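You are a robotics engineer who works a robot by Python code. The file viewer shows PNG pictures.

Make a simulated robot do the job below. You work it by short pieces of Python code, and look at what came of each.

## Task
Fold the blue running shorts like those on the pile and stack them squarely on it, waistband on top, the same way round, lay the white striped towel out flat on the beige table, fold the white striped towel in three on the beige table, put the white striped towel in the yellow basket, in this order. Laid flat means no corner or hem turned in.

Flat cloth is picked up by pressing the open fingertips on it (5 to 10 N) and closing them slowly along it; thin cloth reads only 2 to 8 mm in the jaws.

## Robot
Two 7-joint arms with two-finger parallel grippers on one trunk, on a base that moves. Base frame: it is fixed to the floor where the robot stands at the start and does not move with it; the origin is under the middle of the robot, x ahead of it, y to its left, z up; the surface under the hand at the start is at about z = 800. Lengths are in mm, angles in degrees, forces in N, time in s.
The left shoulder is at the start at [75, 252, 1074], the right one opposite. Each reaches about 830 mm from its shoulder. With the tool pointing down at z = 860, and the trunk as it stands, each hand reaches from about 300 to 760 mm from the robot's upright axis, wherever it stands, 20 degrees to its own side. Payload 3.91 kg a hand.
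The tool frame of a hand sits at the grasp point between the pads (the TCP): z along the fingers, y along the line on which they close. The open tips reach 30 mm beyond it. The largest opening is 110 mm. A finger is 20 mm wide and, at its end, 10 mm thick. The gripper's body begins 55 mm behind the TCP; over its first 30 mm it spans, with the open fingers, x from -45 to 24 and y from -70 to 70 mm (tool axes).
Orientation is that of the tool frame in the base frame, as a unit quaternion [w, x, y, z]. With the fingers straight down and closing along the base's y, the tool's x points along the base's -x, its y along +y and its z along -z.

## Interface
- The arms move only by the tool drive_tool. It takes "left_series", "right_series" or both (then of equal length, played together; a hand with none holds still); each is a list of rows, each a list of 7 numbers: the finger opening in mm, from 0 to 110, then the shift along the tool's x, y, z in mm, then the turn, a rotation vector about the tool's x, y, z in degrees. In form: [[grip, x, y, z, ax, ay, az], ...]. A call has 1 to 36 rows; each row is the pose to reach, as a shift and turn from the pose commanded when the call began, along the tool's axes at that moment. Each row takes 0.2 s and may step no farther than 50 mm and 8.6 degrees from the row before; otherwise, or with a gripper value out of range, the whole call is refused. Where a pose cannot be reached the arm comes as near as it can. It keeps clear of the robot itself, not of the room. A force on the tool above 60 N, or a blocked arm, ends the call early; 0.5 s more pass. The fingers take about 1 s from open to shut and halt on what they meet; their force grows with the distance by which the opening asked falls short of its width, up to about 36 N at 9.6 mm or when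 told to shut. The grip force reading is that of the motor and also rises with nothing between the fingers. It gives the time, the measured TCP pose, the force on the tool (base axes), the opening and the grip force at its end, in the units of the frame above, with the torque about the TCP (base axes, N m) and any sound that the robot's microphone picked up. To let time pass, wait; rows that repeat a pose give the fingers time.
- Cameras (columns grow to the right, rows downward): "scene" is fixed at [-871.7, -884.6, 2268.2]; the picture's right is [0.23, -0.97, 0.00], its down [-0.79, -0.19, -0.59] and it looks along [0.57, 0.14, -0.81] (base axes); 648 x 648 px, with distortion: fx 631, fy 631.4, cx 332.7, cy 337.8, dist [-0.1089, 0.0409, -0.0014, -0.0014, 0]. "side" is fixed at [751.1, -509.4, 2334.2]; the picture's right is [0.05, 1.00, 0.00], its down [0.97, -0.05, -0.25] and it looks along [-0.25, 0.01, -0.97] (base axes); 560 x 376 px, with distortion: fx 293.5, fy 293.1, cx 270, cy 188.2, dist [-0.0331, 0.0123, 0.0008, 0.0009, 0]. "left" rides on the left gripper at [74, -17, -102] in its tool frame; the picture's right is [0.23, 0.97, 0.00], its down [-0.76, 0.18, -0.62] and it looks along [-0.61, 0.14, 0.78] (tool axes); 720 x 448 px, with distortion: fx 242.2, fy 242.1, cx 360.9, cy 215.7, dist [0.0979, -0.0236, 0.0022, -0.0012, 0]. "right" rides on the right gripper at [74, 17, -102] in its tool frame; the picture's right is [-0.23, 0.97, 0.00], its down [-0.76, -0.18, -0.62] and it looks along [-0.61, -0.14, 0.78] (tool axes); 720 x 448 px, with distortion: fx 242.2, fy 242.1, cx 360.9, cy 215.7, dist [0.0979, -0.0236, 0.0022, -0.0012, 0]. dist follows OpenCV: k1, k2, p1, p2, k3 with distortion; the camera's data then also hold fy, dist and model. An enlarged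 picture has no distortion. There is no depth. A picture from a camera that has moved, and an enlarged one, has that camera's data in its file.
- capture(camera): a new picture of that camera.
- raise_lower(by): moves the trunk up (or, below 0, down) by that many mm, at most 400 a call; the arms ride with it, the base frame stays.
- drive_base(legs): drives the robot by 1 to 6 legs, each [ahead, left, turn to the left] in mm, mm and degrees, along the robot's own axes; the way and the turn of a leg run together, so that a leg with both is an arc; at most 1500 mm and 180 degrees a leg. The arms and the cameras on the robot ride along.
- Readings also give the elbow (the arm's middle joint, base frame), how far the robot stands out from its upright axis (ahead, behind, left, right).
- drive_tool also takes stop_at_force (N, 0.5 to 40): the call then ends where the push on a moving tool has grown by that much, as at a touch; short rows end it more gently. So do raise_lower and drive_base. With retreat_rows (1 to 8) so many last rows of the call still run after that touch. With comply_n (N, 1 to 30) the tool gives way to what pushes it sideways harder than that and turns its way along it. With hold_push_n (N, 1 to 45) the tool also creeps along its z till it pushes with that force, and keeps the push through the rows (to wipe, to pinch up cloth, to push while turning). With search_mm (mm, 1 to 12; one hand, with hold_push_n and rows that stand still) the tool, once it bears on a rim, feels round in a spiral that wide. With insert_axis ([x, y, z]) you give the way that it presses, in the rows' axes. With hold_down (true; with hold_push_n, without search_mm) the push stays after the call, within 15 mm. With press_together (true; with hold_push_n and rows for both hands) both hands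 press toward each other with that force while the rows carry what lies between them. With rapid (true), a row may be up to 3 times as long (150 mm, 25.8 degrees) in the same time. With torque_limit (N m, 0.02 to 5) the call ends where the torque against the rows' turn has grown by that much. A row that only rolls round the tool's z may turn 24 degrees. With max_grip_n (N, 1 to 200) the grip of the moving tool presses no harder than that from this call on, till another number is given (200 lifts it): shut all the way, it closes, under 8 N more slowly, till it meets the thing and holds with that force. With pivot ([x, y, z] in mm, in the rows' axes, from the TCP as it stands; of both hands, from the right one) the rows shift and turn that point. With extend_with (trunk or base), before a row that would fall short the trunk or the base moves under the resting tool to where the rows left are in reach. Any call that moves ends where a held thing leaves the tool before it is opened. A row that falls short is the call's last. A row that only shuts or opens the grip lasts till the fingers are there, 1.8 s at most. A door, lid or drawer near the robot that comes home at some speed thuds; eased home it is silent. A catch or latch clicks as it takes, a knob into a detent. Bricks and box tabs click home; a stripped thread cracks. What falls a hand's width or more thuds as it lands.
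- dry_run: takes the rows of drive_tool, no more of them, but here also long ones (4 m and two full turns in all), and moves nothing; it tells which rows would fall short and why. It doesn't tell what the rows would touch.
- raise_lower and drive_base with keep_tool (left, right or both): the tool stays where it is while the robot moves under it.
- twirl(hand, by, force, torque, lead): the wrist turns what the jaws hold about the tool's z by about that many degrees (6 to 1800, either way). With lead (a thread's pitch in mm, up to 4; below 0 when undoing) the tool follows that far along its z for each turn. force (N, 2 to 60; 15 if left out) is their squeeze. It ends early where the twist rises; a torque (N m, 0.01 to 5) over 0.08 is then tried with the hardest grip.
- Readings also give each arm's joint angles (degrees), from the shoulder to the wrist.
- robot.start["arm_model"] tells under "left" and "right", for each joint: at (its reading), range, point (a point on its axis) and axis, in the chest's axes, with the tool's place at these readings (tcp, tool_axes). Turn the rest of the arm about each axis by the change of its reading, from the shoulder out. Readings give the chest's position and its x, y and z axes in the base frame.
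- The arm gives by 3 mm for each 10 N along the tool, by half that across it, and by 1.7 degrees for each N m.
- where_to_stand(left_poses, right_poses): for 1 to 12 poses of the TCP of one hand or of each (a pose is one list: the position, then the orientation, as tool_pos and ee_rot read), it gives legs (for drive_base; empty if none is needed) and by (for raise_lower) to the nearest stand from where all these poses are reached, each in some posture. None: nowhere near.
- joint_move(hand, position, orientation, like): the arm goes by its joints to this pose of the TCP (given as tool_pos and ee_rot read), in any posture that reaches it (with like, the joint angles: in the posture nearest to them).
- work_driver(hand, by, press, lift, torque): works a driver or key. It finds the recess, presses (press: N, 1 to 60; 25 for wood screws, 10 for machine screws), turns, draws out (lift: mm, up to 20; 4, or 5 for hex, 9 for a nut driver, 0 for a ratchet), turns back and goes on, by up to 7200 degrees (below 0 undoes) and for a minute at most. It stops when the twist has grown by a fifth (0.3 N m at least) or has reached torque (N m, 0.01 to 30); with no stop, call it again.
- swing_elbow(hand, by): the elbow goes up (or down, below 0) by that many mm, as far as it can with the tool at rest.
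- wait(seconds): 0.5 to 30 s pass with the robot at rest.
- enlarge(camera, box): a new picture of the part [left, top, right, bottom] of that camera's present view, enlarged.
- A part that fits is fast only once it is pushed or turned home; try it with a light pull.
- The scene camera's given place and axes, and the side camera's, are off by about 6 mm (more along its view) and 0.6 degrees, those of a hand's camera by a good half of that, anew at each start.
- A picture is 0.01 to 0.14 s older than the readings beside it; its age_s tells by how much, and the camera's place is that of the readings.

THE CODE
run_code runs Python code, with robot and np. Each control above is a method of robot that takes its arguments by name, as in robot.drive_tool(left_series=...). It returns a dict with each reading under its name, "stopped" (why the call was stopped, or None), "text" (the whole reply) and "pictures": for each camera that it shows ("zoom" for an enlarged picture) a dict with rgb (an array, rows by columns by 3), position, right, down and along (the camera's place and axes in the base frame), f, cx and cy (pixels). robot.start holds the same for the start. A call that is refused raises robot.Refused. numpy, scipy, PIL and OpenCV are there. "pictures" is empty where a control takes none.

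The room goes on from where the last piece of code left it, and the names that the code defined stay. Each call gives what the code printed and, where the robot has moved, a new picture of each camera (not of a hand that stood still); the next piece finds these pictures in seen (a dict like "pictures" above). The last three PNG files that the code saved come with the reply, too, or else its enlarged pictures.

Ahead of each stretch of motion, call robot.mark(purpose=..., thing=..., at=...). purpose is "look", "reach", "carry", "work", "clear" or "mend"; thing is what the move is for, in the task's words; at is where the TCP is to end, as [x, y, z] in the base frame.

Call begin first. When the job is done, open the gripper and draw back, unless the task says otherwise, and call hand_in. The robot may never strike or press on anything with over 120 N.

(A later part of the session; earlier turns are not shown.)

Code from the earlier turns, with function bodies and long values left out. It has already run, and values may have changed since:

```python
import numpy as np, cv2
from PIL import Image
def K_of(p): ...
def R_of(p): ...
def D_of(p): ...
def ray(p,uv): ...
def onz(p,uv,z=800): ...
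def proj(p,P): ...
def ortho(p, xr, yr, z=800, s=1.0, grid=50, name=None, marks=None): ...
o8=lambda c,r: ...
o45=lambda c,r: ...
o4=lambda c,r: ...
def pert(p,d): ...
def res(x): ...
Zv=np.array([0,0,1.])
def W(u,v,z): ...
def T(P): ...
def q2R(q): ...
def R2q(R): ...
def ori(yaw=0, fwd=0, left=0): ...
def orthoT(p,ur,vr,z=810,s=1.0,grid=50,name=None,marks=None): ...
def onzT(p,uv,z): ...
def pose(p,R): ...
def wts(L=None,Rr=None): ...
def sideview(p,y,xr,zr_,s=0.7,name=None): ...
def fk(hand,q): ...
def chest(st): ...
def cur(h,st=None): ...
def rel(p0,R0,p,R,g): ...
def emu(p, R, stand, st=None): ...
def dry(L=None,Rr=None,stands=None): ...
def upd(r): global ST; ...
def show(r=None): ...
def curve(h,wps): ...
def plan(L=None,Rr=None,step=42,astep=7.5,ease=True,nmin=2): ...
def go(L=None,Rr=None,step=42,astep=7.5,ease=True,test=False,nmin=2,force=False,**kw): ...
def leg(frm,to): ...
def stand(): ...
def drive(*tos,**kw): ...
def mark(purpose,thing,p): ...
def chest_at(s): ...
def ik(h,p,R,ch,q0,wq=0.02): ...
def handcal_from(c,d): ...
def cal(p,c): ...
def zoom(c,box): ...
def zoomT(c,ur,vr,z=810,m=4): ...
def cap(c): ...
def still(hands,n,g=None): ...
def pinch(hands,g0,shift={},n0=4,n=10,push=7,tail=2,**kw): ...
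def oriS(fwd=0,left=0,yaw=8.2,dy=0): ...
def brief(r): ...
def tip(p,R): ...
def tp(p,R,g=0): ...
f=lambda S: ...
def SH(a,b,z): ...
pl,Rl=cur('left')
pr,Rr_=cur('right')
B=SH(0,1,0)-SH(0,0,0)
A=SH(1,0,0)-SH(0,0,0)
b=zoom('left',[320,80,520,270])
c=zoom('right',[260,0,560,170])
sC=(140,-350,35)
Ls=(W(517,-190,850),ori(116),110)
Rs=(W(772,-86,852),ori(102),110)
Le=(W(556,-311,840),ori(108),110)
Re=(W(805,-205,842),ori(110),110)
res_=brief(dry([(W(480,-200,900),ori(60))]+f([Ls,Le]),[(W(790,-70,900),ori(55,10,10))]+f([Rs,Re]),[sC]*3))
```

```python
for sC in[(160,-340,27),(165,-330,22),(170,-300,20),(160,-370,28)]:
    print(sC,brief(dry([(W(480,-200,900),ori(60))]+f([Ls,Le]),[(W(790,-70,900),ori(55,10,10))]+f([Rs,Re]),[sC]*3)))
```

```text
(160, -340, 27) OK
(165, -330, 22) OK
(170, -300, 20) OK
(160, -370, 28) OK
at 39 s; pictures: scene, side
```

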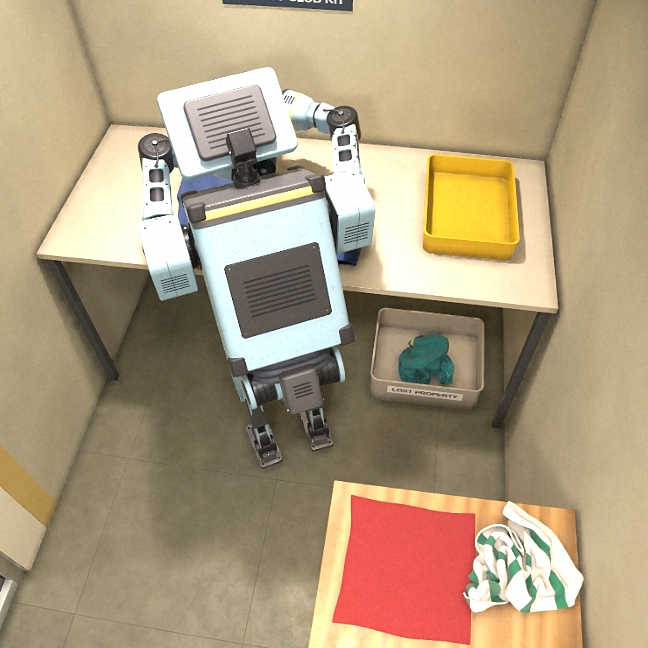

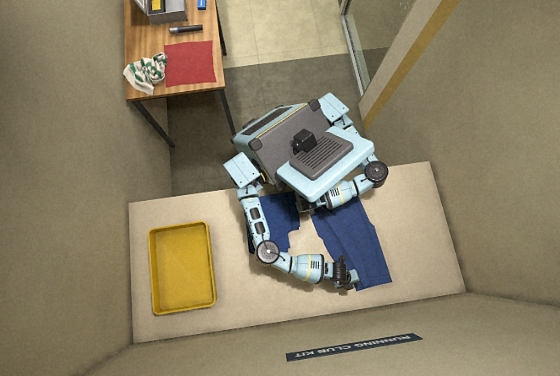

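```python
sC=(160,-345,27)
mark('mend','blue running shorts',Ls[0])
r=drive(sC)
r=go(L=[(W(510,-195,885),ori(100),110),Ls],Rr=[(W(778,-86,887),ori(88),110),Rs],step=30)
orthoT(cap('left'),(400,700),(-350,0),z=812,s=2,grid=20,name='a.png')
orthoT(cap('right'),(620,920),(-300,50),z=812,s=2,grid=20,name='b.png')
```

```text
legs [[51.0, 90.0, -1.0]]
t 40.3 stopped None | base uv [ 161.8 -346.3] hd 26.6 chest 1086.1 [0.7227, 0.4536, -0.5215]
  left tcp [ 473.7 -253.2  909.6] z-ax [-0.07, 0.17, -0.98] y-ax [-0.08, 0.98, 0.17] open 48.8 gf 0.0 F [ 0.1  0.2 -0.1] elb [ 426.   13. 1140.] q [133.0, -4.0, -95.0, 109.0, -78.0, 91.0, -91.0]
  right tcp [ 866.4 -128.2  911.5] z-ax [0.37, 0.44, -0.82] y-ax [-0.17, 0.9, 0.41] open 48.8 gf 0.0 F [ 0.4 -0.4 -0.6] elb [ 673. -494. 1101.] q [127.0, 24.0, -102.0, 70.0, 82.0, -51.0, 73.0]
t 44.1 stopped None | base uv [ 161.8 -346. ] hd 26.6 chest 1086.0 [0.7226, 0.4539, -0.5213]
  left tcp [ 517.5 -190.7  849.6] z-ax [-0.0, 0.0, -1.0] y-ax [-0.9, -0.44, 0.0] open 109.9 gf 0.1 F [-0.1 -0.1  0. ] elb [ 399.   81. 1124.] q [131.0, 9.0, -106.0, 110.0, -86.0, 74.0, 8.0]
  right tcp [772.4 -85.9 851.8] z-ax [0.0, 0.0, -1.0] y-ax [-0.98, -0.21, -0.0] open 109.9 gf 0.0 F [ 0.1  0.1 -0.3] elb [ 621. -353. 1072.] q [122.0, -1.0, -101.0, 38.0, 99.0, -83.0, -36.0]
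  txt: ["left joints allow a turn about the tool's z of: [180.0, -180.0]", "right joints allow a turn about the tool's z of: [210.0, -130.0]"]
at 44 s; pictures: scene, right, left, side, a.png, b.png
```

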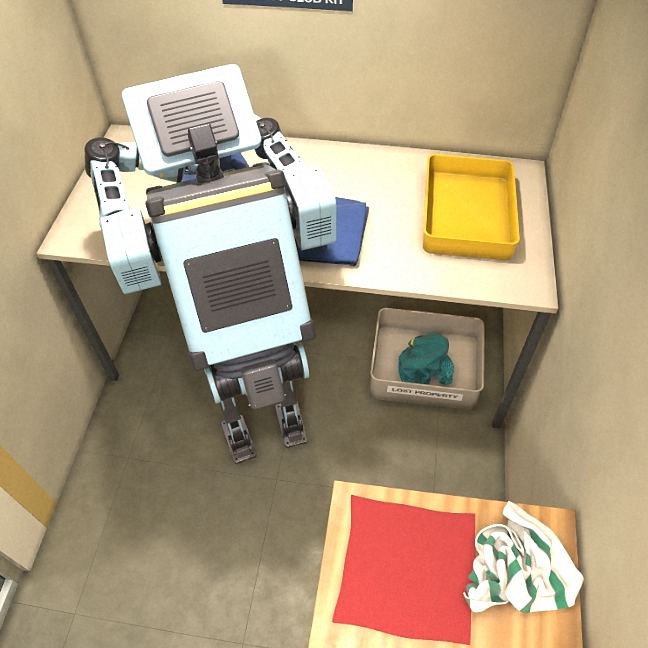

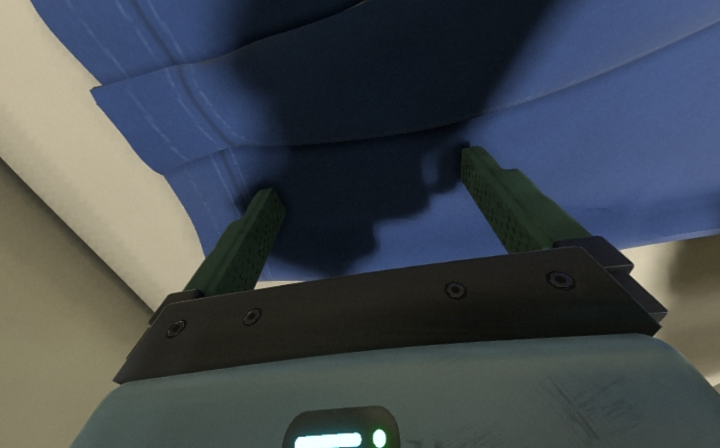

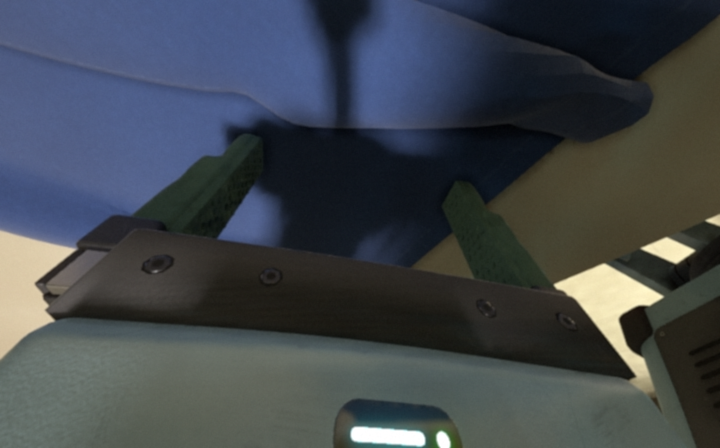

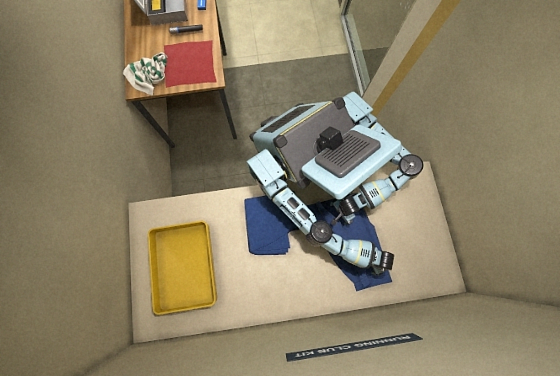

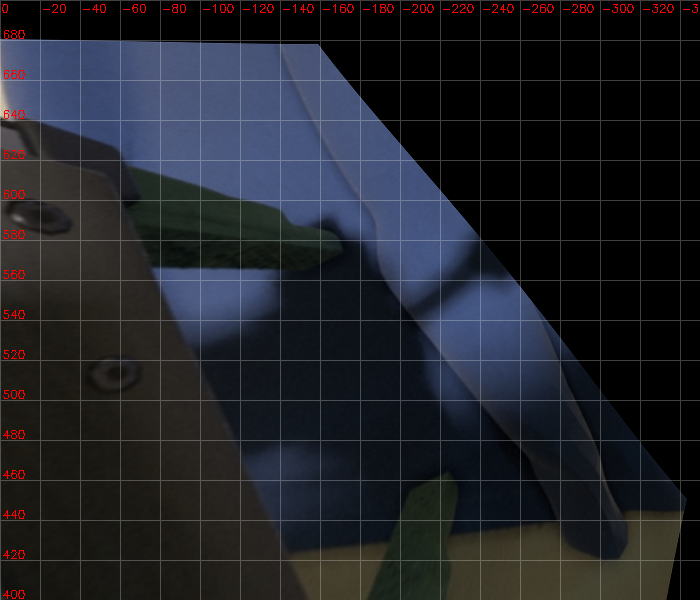

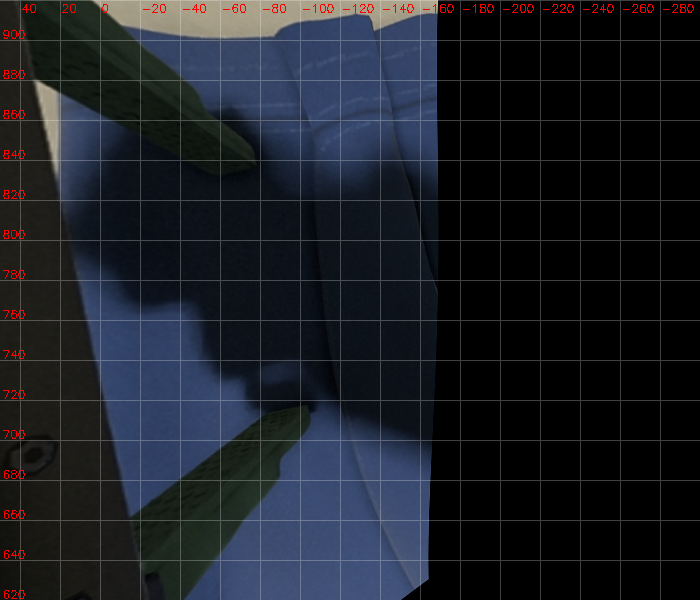

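```python
mark('mend','blue running shorts',Le[0])
def touch(hands,push=2.5,n=5,tries=3):
    for i in range(tries):
        r=upd(robot.drive_tool(**still(hands,n),hold_push_n=push))
        if all(-np.dot(r[h+'_force'],q2R(r[h+'_ee_rot']).apply([0,0,1]))>push*0.5 for h in hands): break
        n=3
    show(r); return r
r=touch(['left','right'],3,7)
```

```text
t 47.8 stopped None | base uv [ 161.8 -346. ] hd 26.6 chest 1086.1 [0.7229, 0.4539, -0.521]
  left tcp [ 517.1 -190.7  836.1] z-ax [-0.0, 0.0, -1.0] y-ax [-0.9, -0.44, 0.0] open 109.9 gf 0.0 F [-0.8  0.1  2. ] elb [ 400.   81. 1116.] q [130.0, 8.0, -107.0, 109.0, -87.0, 73.0, 8.0]
  right tcp [772.3 -86.  837.1] z-ax [0.0, 0.0, -1.0] y-ax [-0.98, -0.21, -0.0] open 109.9 gf 0.0 F [ 0.4 -0.5  2.8] elb [ 620. -353. 1063.] q [120.0, -2.0, -101.0, 38.0, 98.0, -82.0, -36.0]
  txt: ["left joints allow a turn about the tool's z of: [180.0, -160.0]", "right joints allow a turn about the tool's z of: [210.0, -130.0]"]
at 48 s; pictures: scene, right, left, side
```

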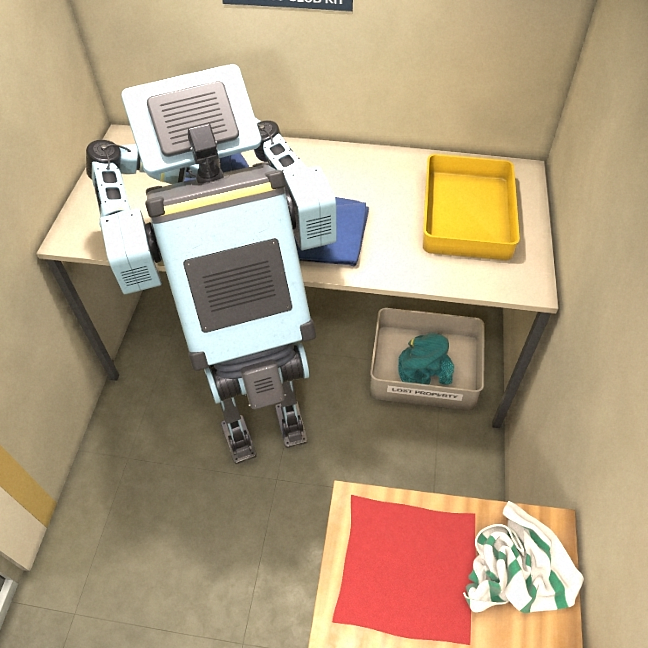

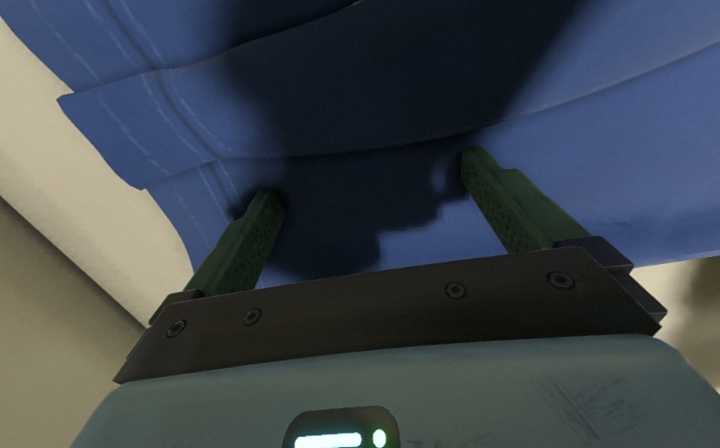

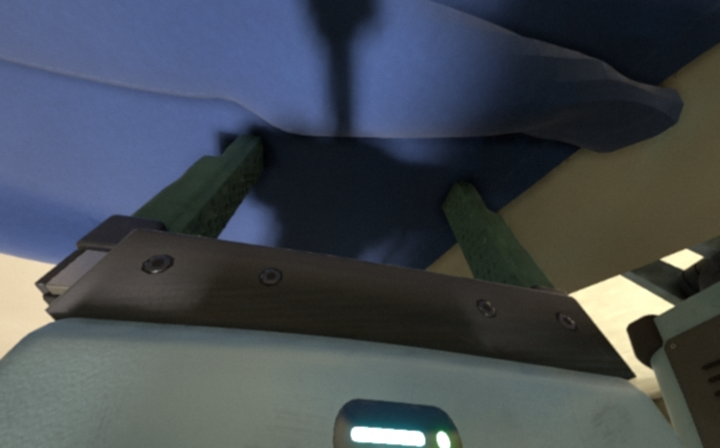

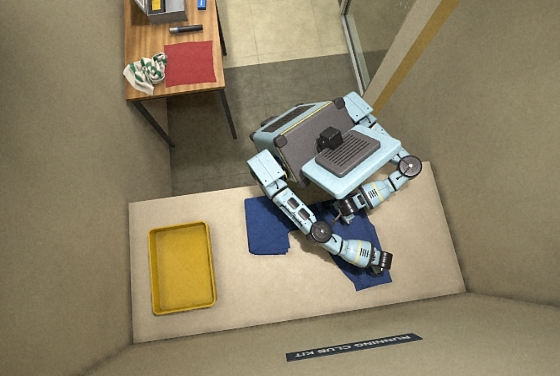

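```python
r=go(L=[(W(517,-191,842),ori(116),110),(W(538,-253,843),ori(114),110)],Rr=[(W(772,-86,844),ori(102),110),(W(789,-148,845),ori(107),110)],step=12)
```

```text
t 50.1 stopped None | base uv [ 161.8 -346. ] hd 26.6 chest 1086.0 [0.7227, 0.4538, -0.5213]
  left tcp [ 537.9 -252.7  842.5] z-ax [-0.0, 0.0, -1.0] y-ax [-0.91, -0.41, 0.0] open 109.6 gf 0.1 F [0.2 0.6 0.6] elb [ 427.   24. 1110.] q [129.0, -2.0, -104.0, 100.0, -85.0, 75.0, 8.0]
  right tcp [ 789.3 -147.9  844.4] z-ax [0.0, 0.0, -1.0] y-ax [-0.96, -0.29, -0.0] open 109.9 gf 0.1 F [ 0.1 -0.4 -0.5] elb [ 657. -425. 1073.] q [122.0, 12.0, -100.0, 56.0, 96.0, -82.0, -37.0]
  txt: ["left joints allow a turn about the tool's z of: [180.0, -160.0]", "right joints allow a turn about the tool's z of: [210.0, -130.0]"]
at 50 s; pictures: scene, right, left, side
```

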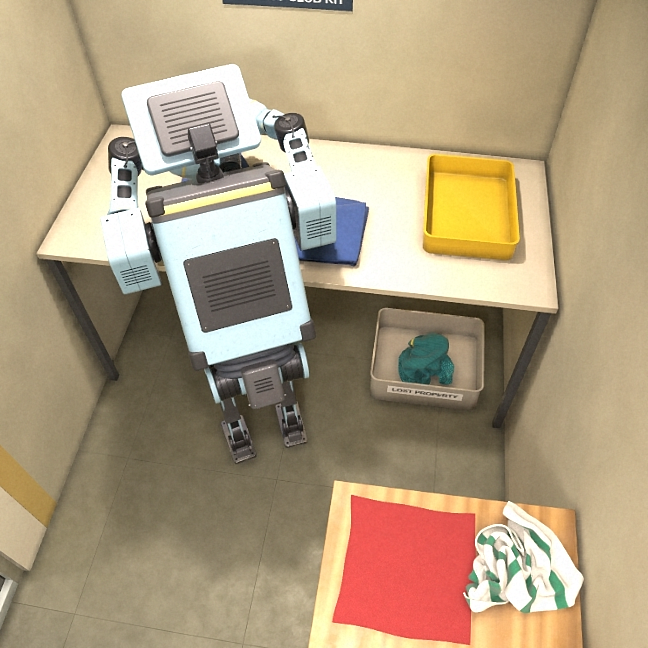

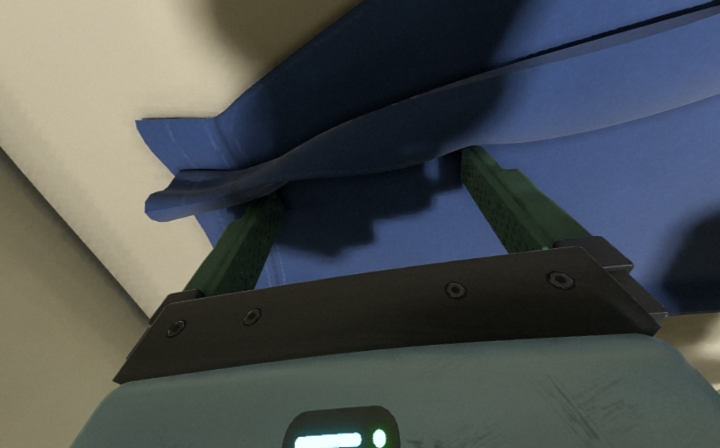

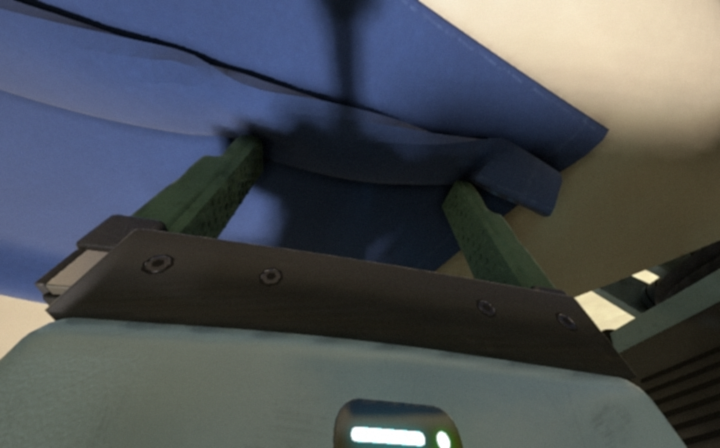

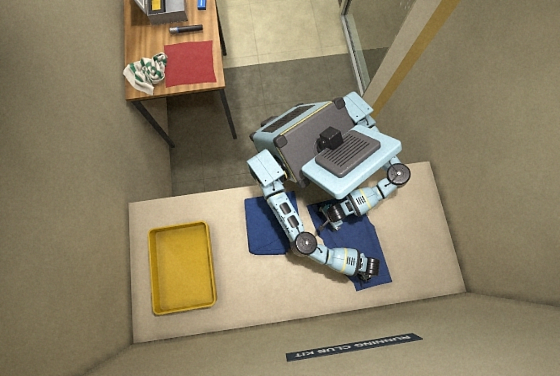

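```python
r=go(L=[(W(560,-322,842),ori(108),110)],Rr=[(W(812,-225,843),ori(114),110)],step=12)
orthoT(zoomT('side',(300,950),(-450,150)),(280,980),(-500,200),z=806,name='a.png')
```

```text
t 52.1 stopped None | base uv [ 161.8 -346. ] hd 26.6 chest 1085.6 [0.7225, 0.4537, -0.5217]
  left tcp [ 559.9 -322.1  842.2] z-ax [0.0, -0.0, -1.0] y-ax [-0.95, -0.3, -0.0] open 109.9 gf 0.1 F [-0.2  0.1  0.2] elb [ 445.  -43. 1099.] q [127.0, -14.0, -102.0, 87.0, -84.0, 77.0, 1.0]
  right tcp [ 811.8 -225.5  842.6] z-ax [-0.01, 0.0, -1.0] y-ax [-0.91, -0.41, 0.01] open 109.9 gf 0.0 F [ 0.5 -0.4 -0.1] elb [ 674. -498. 1077.] q [123.0, 25.0, -101.0, 67.0, 96.0, -81.0, -46.0]
  txt: ["left joints allow a turn about the tool's z of: [170.0, 0.0]", "right joints allow a turn about the tool's z of: [220.0, -120.0]"]
at 52 s; pictures: scene, right, left, side, a.png
```

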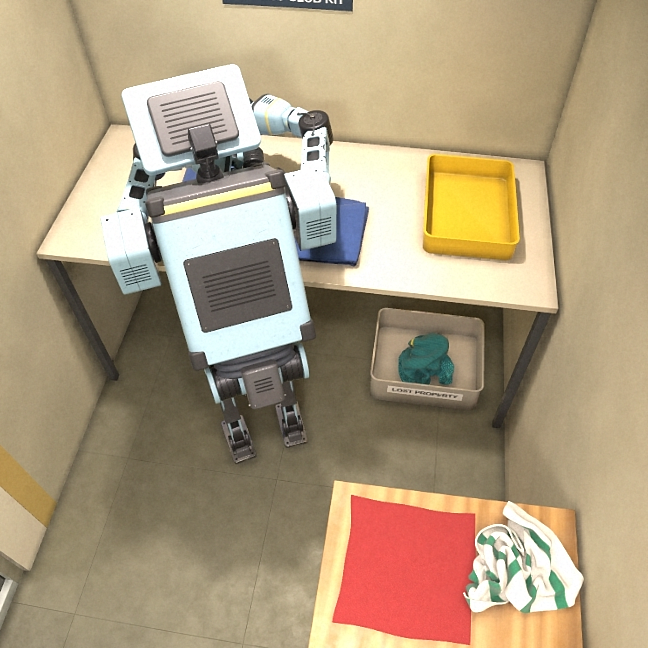

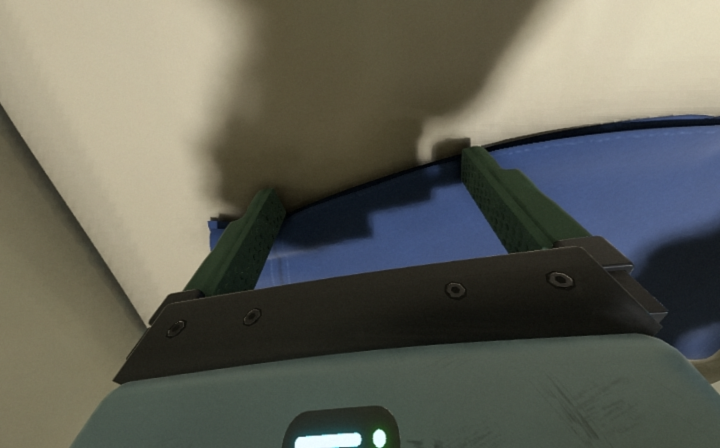

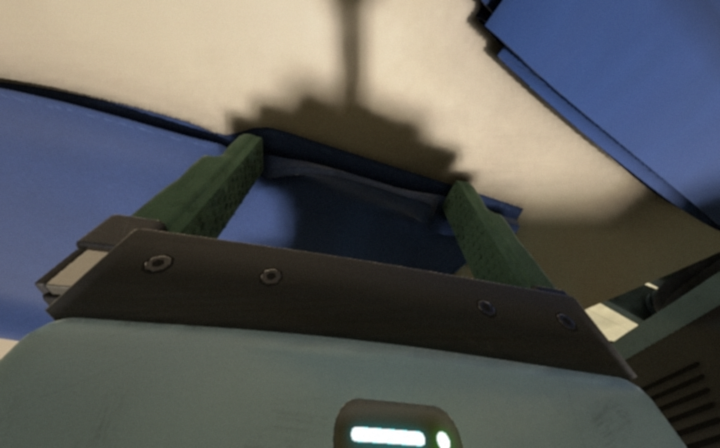

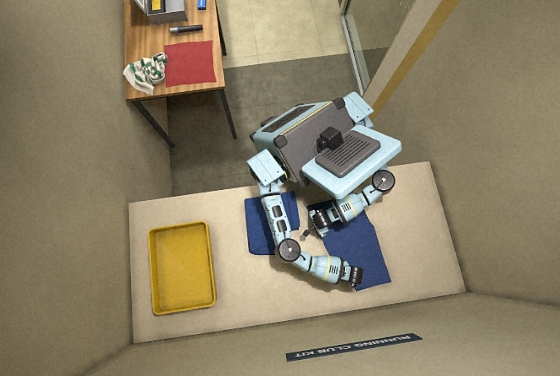

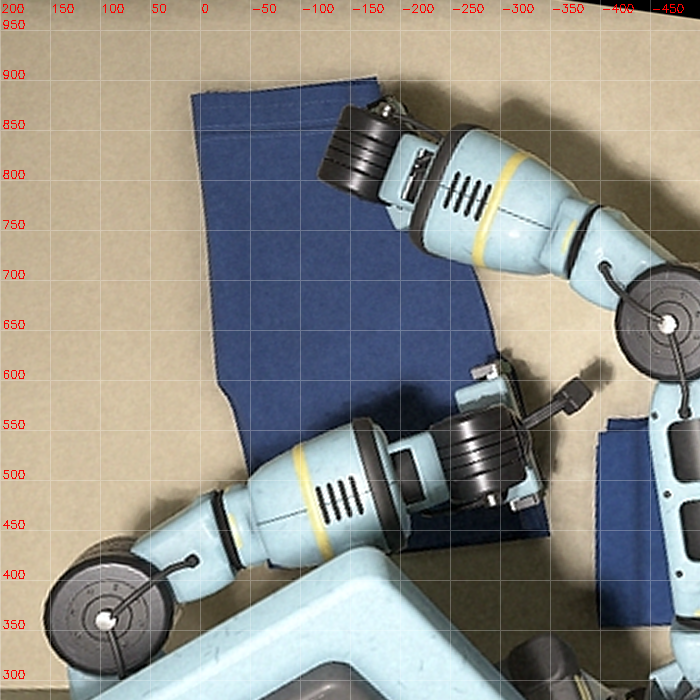

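```python
b=zoom('left',[200,100,560,290]); im=b['rgb'].astype(float); Image.fromarray((255*(im/255)**0.6).astype(np.uint8)).save('a.png')
c=zoom('right',[180,90,720,280]); im=c['rgb'].astype(float); Image.fromarray((255*(im/255)**0.6).astype(np.uint8)).save('b.png')
```

```text
at 52 s; pictures: a.png, b.png
```

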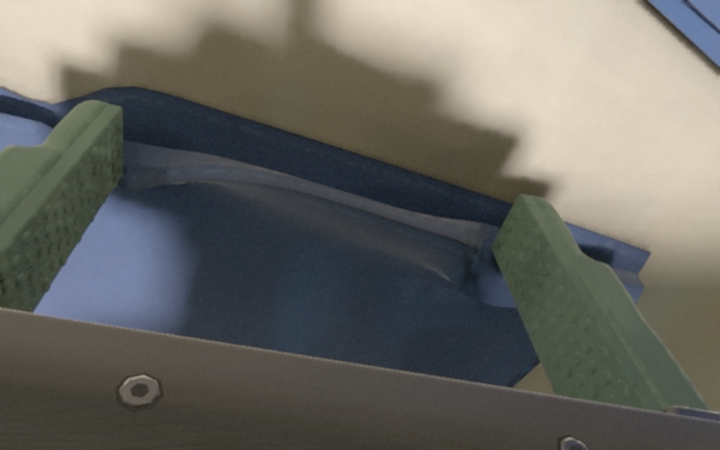

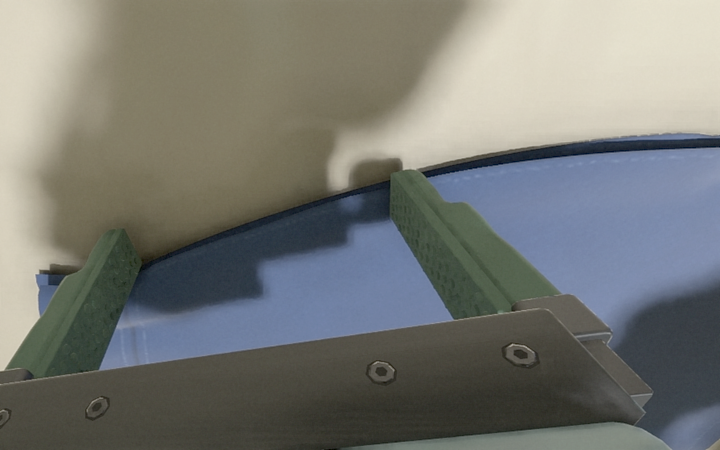

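```python
AL=np.radians(6.0)
def SH(a,b,z): return W(596+a*np.cos(AL)-b*np.sin(AL),-20+a*np.sin(AL)+b*np.cos(AL),z)
pl,Rl=cur('left'); pr,Rr_=cur('right')
mark('reach','blue running shorts',SH(20,-55,870))
r=go(L=[(pl+W(3,-12,22),Rl,110),(pl+W(0,10,50),ori(104),105),(SH(-10,-110,895),ori(99),95),(SH(20,-55,880),ori(96),90)],
     Rr=[(pr+W(2,-5,22),Rr_,110),(pr+W(-5,-15,50),ori(110),105),(SH(130,-255,895),ori(100),95),(SH(20,-248,880),ori(96),90)],step=38)
orthoT(zoomT('side',(300,950),(-450,150)),(280,980),(-500,200),z=806,name='a.png')
orthoT(cap('left'),(380,920),(-400,100),z=808,s=1.5,grid=20,name='b.png')
orthoT(cap('right'),(380,920),(-400,100),z=808,s=1.5,grid=20,name='c.png')
```

```text
t 55.2 stopped None | base uv [ 161.8 -346. ] hd 26.6 chest 1086.4 [0.7229, 0.4539, -0.521]
  left tcp [621.2 -71.8 879.6] z-ax [0.0, -0.0, -1.0] y-ax [-0.99, -0.11, -0.0] open 91.7 gf 0.0 F [ 0.   0.3 -0.1] elb [ 377.  118. 1078.] q [122.0, 16.0, -92.0, 87.0, -89.0, 88.0, -40.0]
  right tcp [ 641.2 -263.8  879.6] z-ax [0.0, -0.01, -1.0] y-ax [-0.99, -0.1, -0.0] open 88.8 gf 0.0 F [ 0.4 -0.9 -0.4] elb [ 673. -566. 1117.] q [131.0, 37.0, -103.0, 113.0, 94.0, -81.0, 6.0]
  txt: ["left joints allow a turn about the tool's z of: [130.0, -210.0]", "right joints allow a turn about the tool's z of: [180.0, -170.0]"]
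at 55 s; pictures: scene, right, left, side, a.png, b.png, c.png
```

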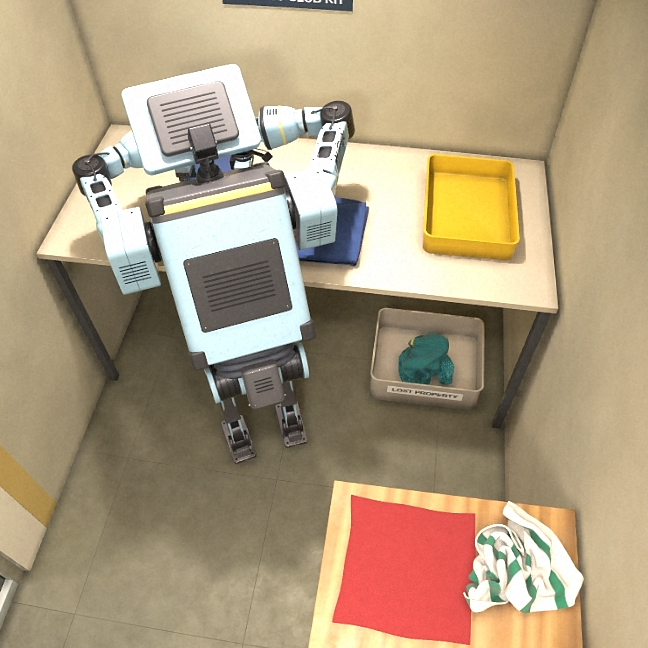

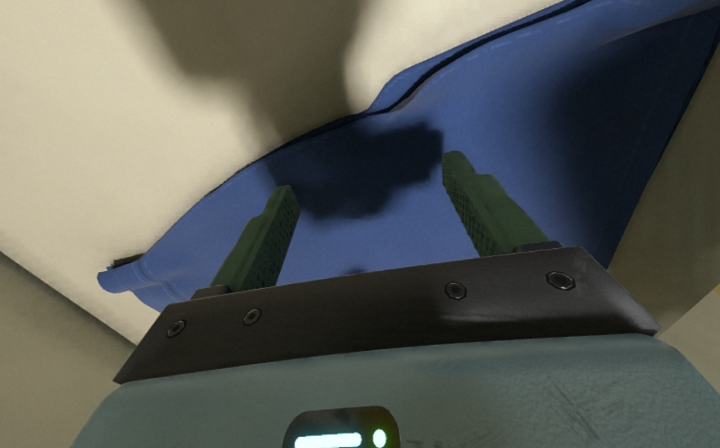

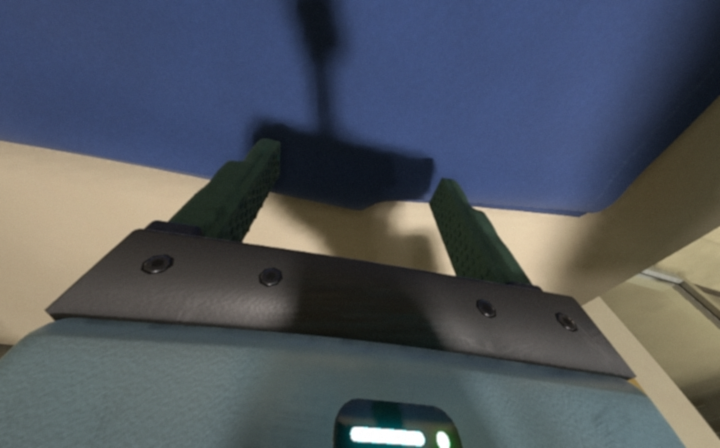

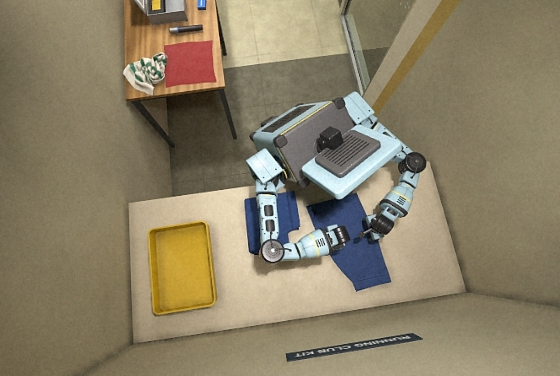

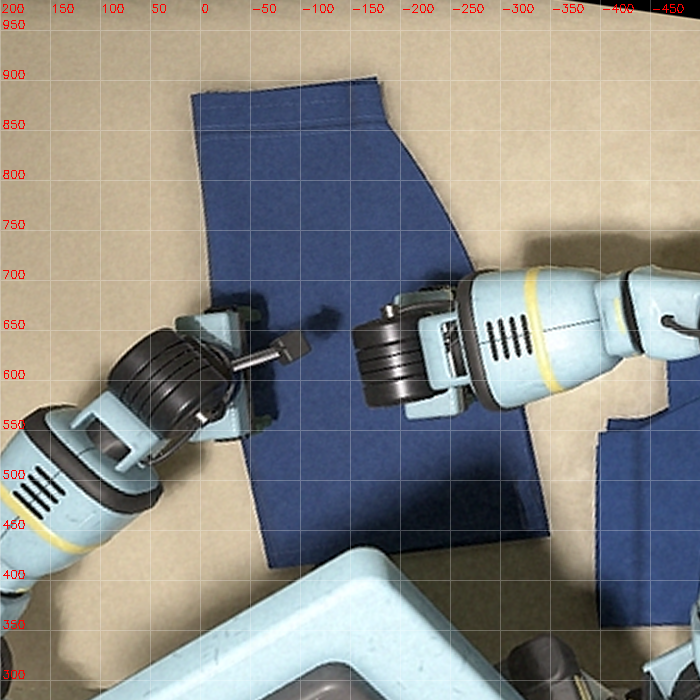

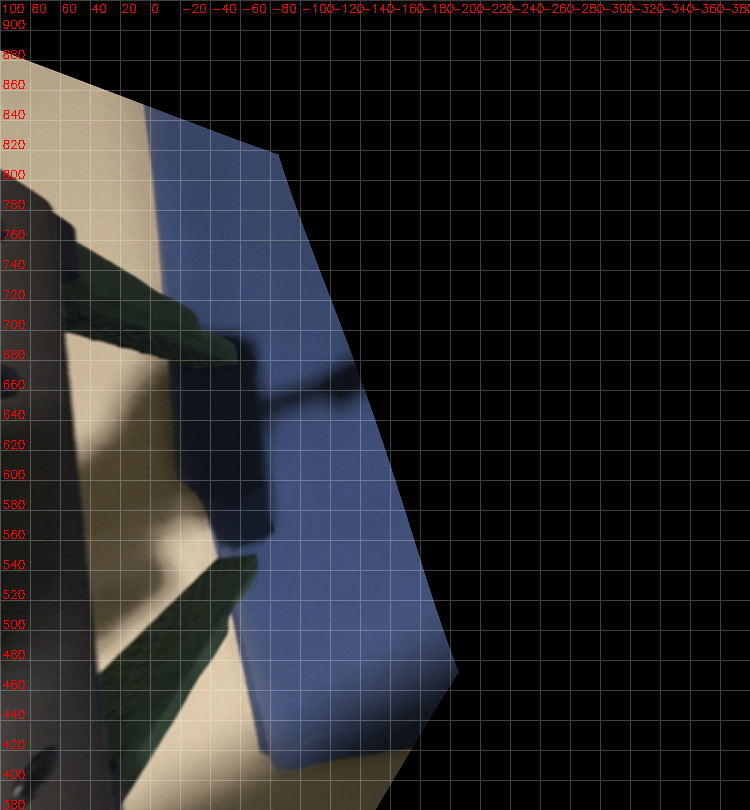

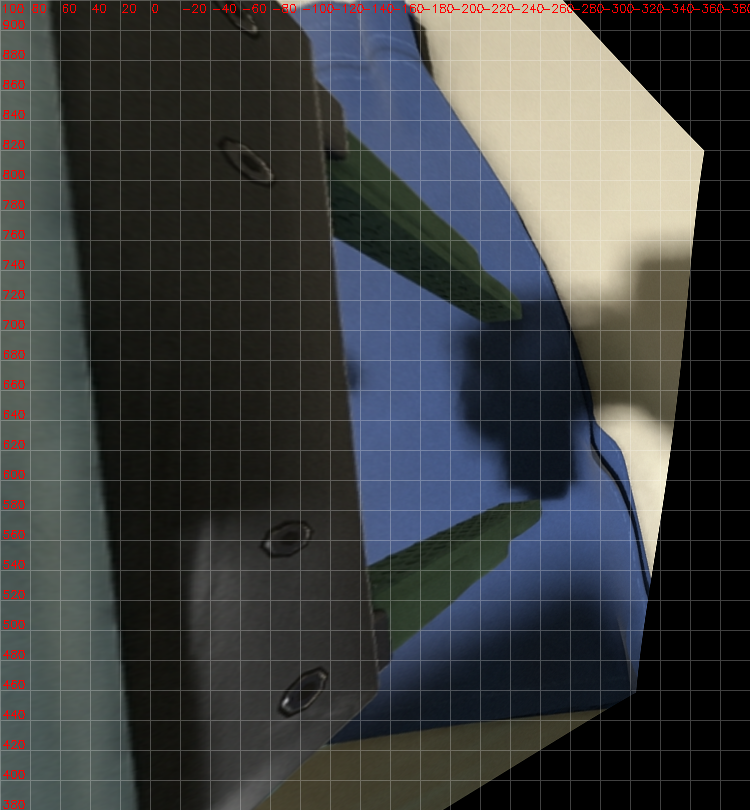

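```python
mark('work','blue running shorts',SH(20,-55,836))
r=go(L=[(SH(20,-55,846),ori(96),90)],Rr=[(SH(20,-246,846),ori(96),90)],step=20)
r=pinch(['left','right'],90,n0=7,n=10,push=8)
```

```text
t 56.3 stopped None | base uv [ 161.8 -346. ] hd 26.6 chest 1086.4 [0.7229, 0.454, -0.5209]
  left tcp [621.6 -73.5 845.8] z-ax [-0.0, 0.01, -1.0] y-ax [-0.99, -0.11, 0.0] open 91.7 gf 0.0 F [0.  0.4 0.3] elb [ 379.  115. 1060.] q [119.0, 16.0, -94.0, 86.0, -92.0, 86.0, -40.0]
  right tcp [ 642.2 -262.8  845.5] z-ax [0.0, 0.0, -1.0] y-ax [-0.99, -0.1, -0.0] open 88.8 gf 0.0 F [ 0.6 -0.4 -0.3] elb [ 674. -564. 1097.] q [127.0, 36.0, -104.0, 112.0, 90.0, -78.0, 6.0]
  txt: ["left joints allow a turn about the tool's z of: [130.0, -210.0]", "right joints allow a turn about the tool's z of: [160.0, -170.0]"]
t 62.0 stopped None | base uv [ 161.8 -346. ] hd 26.6 chest 1086.6 [0.7233, 0.4541, -0.5202]
  left tcp [621.2 -74.  835.8] z-ax [-0.0, -0.0, -1.0] y-ax [-0.99, -0.11, 0.0] open 8.2 gf 23.6 F [-0.4 -1.3  9.2] elb [ 379.  115. 1054.] q [118.0, 16.0, -94.0, 86.0, -93.0, 85.0, -41.0]
  right tcp [ 641.1 -262.2  836.8] z-ax [0.01, 0.01, -1.0] y-ax [-0.99, -0.11, -0.01] open 6.9 gf 24.1 F [0.9 0.9 7.5] elb [ 675. -563. 1092.] q [126.0, 36.0, -104.0, 112.0, 89.0, -78.0, 6.0]
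  txt: ["left joints allow a turn about the tool's z of: [130.0, -210.0]", "right joints allow a turn about the tool's z of: [160.0, -170.0]"]
at 62 s; pictures: scene, right, left, side
```

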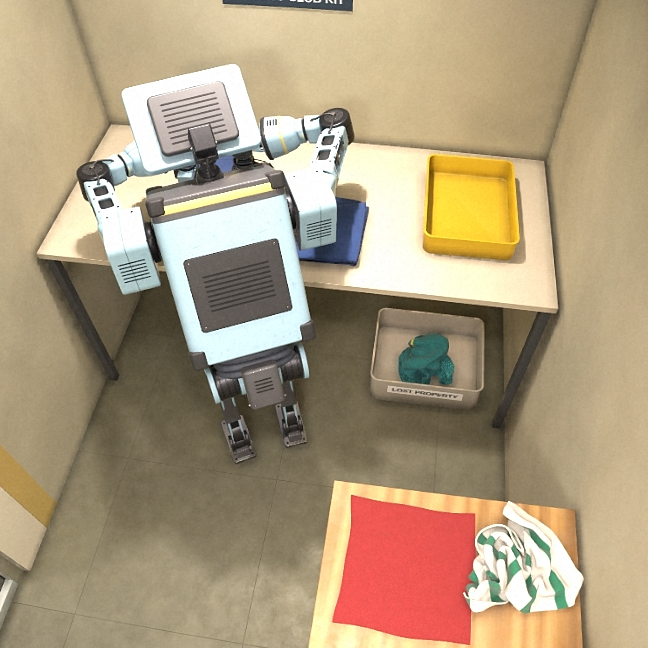

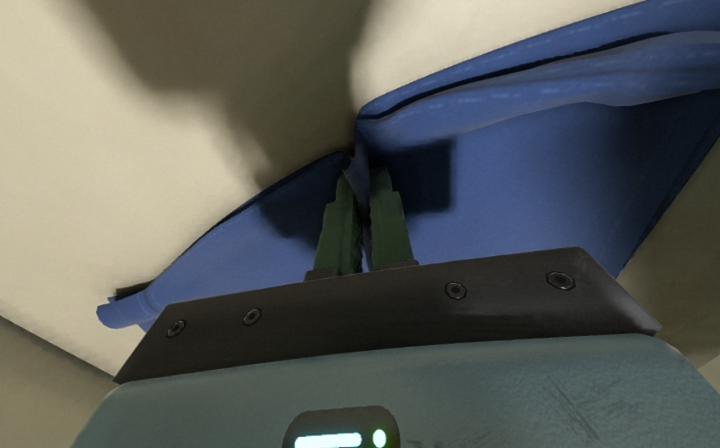

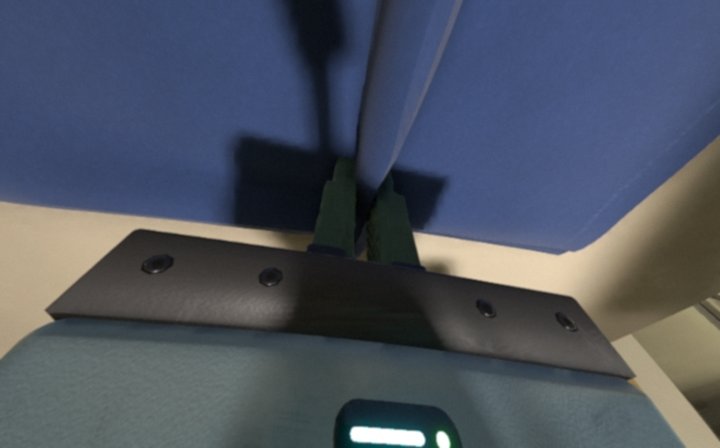

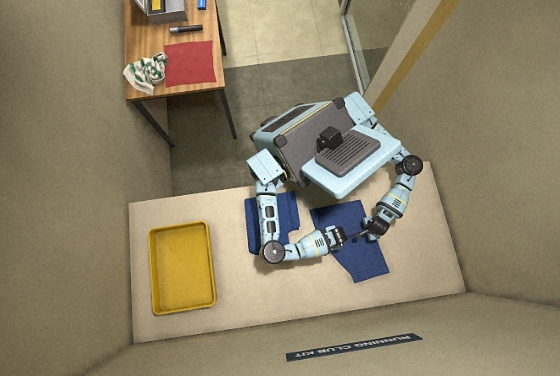

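```python
def gam(p,name,g=0.65): Image.fromarray((255*(p['rgb']/255.)**g).astype(np.uint8)).save(name)
gam(zoom('right',[270,70,490,210]),'a.png')
orthoT(zoomT('side',(300,950),(-450,150)),(280,980),(-500,200),z=806,name='b.png')
def laypose(u,v,z,tl): return tp(W(u,v,z),ori(180,0,tl))
UL,UR=362+54,362+54+189
for sD in[(100,-840,25),(120,-800,15),(140,-760,5),(100,-860,30),(130,-820,20)]:
    L=[(W(600,-560,1110),ori(110)),(W(480,-470,1110),ori(150))]+f([laypose(UL,-420,1080,25),laypose(UL,-520,980,45),laypose(UL,-635,858,55),laypose(UL,-700,900,55)])
    Rr=[(W(640,-740,1110),ori(110)),(W(640,-560,1110),ori(150))]+f([laypose(UR,-420,1080,25),laypose(UR,-520,980,45),laypose(UR,-635,858,55),laypose(UR,-700,900,55)])
    print(sD,brief(dry(L,Rr,[sD]*6)))
```

```text
(100, -840, 25) [('left', 'row 5, 6 ', "row 5: the arm would meet the robot's body; short by 20.0 mm and 1.0 degrees" | 'right', 'row 2, 3 ', "row 2: the arm would meet the robot's body; short by 15.0 mm and 3.0 degrees")]
(120, -800, 15) [('left', 'row 5, 6 ', "row 5: the arm would meet the robot's body; short by 11.0 mm and 1.0 degrees" | 'right', 'row 2, 3, 4 ', "row 2: the arm would meet the robot's body; short by 39.0 mm and 9.0 degrees")]
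(140, -760, 5) [('left', 'row 3, 6 ', 'row 3: joint 1, 6 at its end (1 is at the shoulder); short by 16.0 mm and 8.0 degrees' | 'right', 'row 2, 3, 4 ', "row 2: the arm would meet the robot's body; short by 65.0 mm and 14.0 degrees")]
(100, -860, 30) [('left', 'row 5, 6 ', "row 5: the arm would meet the robot's body; short by 30.0 mm and 2.0 degrees" | 'right', 'row 3 ', "row 3: the arm would meet the robot's body; short by 126.0 mm and 38.0 degrees")]
(130, -820, 20) [('left', 'row 5, 6 ', "row 5: the arm would meet the robot's body; short by 22.0 mm and 1.0 degrees" | 'right', 'row 2, 3 ', "row 2: the arm would meet the robot's body; short by 17.0 mm and 4.0 degrees")]
at 62 s; pictures: scene, side, a.png, b.png
```

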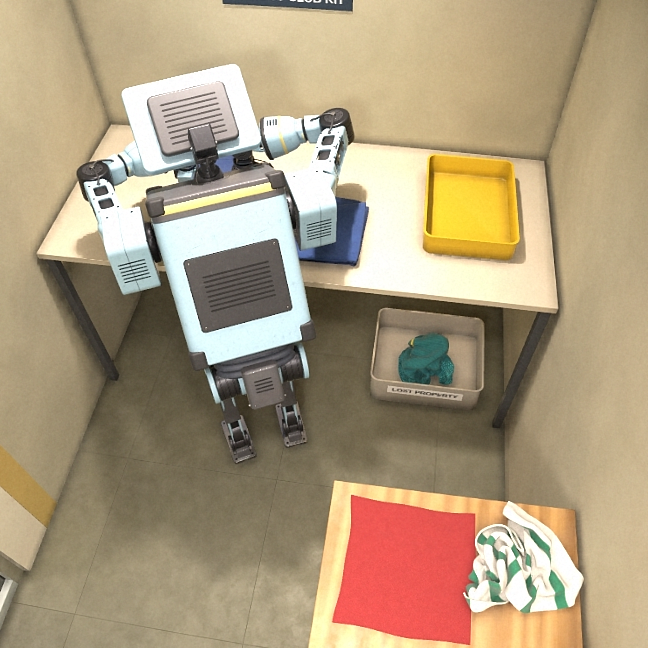

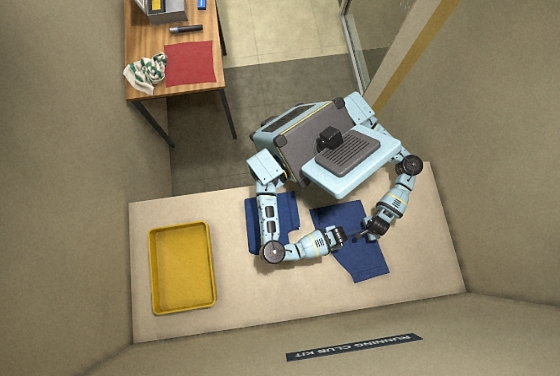

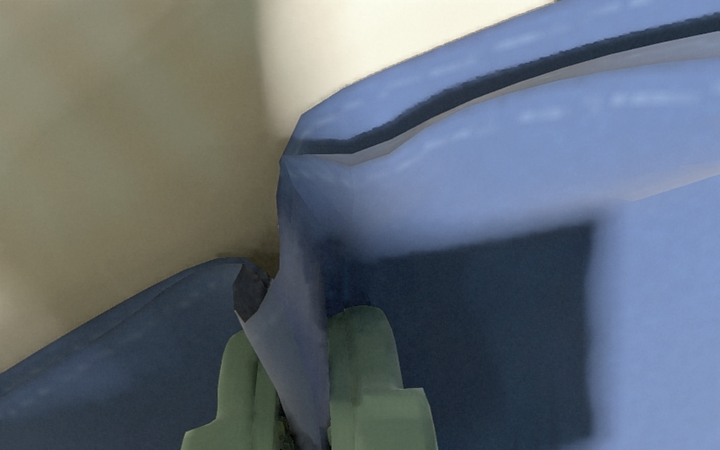

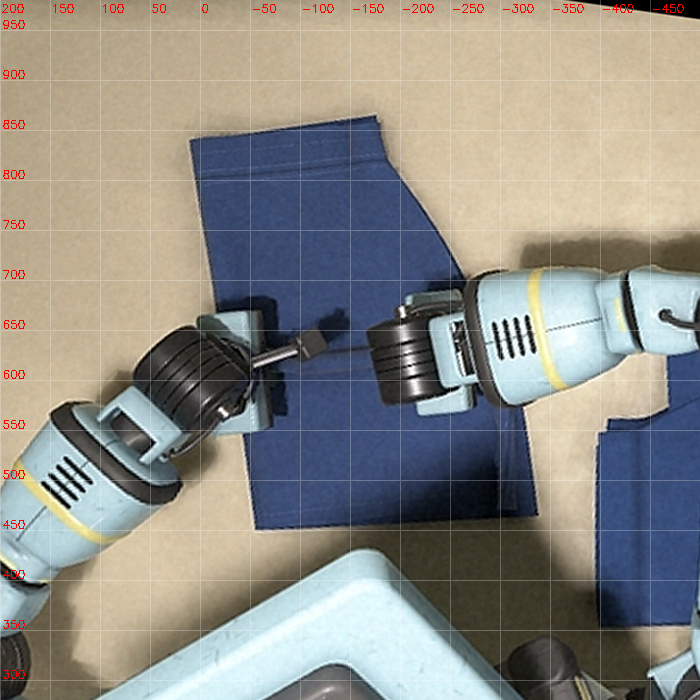

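```python
def seqs(t0,t1,v0=-440,z0=1070):
    return [f([laypose(u,v0,z0,t0),laypose(u,-530,975,(t0+t1)/2),laypose(u,-635,858,t1),laypose(u,-675,890,t1)]) for u in(UL,UR)]
for t0,t1 in((45,45),(35,50)):
    L,Rr=seqs(t0,t1)
    print(t0,t1,wts([pose(*a) for a in L],[pose(*a) for a in Rr]))
    for sD in[(100,-840,25),(80,-820,20),(60,-800,20),(100,-800,10),(80,-860,30),(60,-840,30),(110,-850,15),(140,-820,5)]:
        print(sD,brief(dry([(W(520,-520,1100),ori(135,0,20))]+L,[(W(640,-670,1100),ori(135,0,20))]+Rr,[sD]*5)))
```

```text
45 45 legs: None by: None
(100, -840, 25) [('left', 'row 5 ', "row 5: the arm would meet the robot's body; short by 9.0 mm and 0.0 degrees")]
(80, -820, 20) [('left', 'row 5 ', "row 5: the arm would meet the robot's body; short by 7.0 mm and 0.0 degrees")]
(60, -800, 20) [('left', 'row 5 ', "row 5: the arm would meet the robot's body; short by 26.0 mm and 0.0 degrees")]
(100, -800, 10) [('left', 'row 2 ', 'row 2: joint 1, 6 at its end (1 is at the shoulder); short by 21.0 mm and 9.0 degrees' | 'right', 'row 2 ', "row 2: the arm would meet the robot's body; short by 12.0 mm and 3.0 degrees")]
(80, -860, 30) [('left', 'row 5 ', "row 5: the arm would meet the robot's body; short by 23.0 mm and 0.0 degrees")]
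(60, -840, 30) [('left', 'row 5 ', "row 5: the arm would meet the robot's body; short by 50.0 mm and 0.0 degrees")]
(110, -850, 15) [('left', 'row 2 ', 'row 2: joint 1, 6 at its end (1 is at the shoulder); short by 12.0 mm and 5.0 degrees' | 'right', 'row 2 ', "row 2: the arm would meet the robot's body; short by 27.0 mm and 6.0 degrees")]
(140, -820, 5) [('left', 'row 2, 3 ', 'row 2: joint 1, 6 at its end (1 is at the shoulder); short by 72.0 mm and 31.0 degrees' | 'right', 'row 2, 3 ', "row 2: the arm would meet the robot's body; short by 92.0 mm and 23.0 degrees")]
35 50 legs: None by: None
(100, -840, 25) [('left', 'row 5 ', "row 5: the arm would meet the robot's body; short by 39.0 mm and 0.0 degrees")]
(80, -820, 20) [('left', 'row 5 ', "row 5: the arm would meet the robot's body; short by 31.0 mm and 0.0 degrees")]
(60, -800, 20) [('left', 'row 4, 5 ', "row 4: the arm would meet the robot's body; short by 19.0 mm and 1.0 degrees")]
(100, -800, 10) [('left', 'row 2 ', 'row 2: joint 1, 6 at its end (1 is at the shoulder); short by 3.0 mm and 1.0 degrees' | 'right', 'row 2 ', "row 2: the arm would meet the robot's body; short by 64.0 mm and 14.0 degrees")]
(80, -860, 30) [('left', 'row 5 ', "row 5: the arm would meet the robot's body; short by 49.0 mm and 0.0 degrees")]
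(60, -840, 30) [('left', 'row 4, 5 ', "row 4: the arm would meet the robot's body; short by 40.0 mm and 2.0 degrees")]
(110, -850, 15) [('right', 'row 2, 3 ', "row 2: the arm would meet the robot's body; short by 78.0 mm and 17.0 degrees")]
(140, -820, 5) [('left', 'row 2, 3 ', 'row 2: joint 1, 6 at its end (1 is at the shoulder); short by 65.0 mm and 25.0 degrees' | 'right', 'row 2, 3 ', "row 2: the arm would meet the robot's body; short by 130.0 mm and 29.0 degrees")]
at 62 s; pictures: scene, side
```

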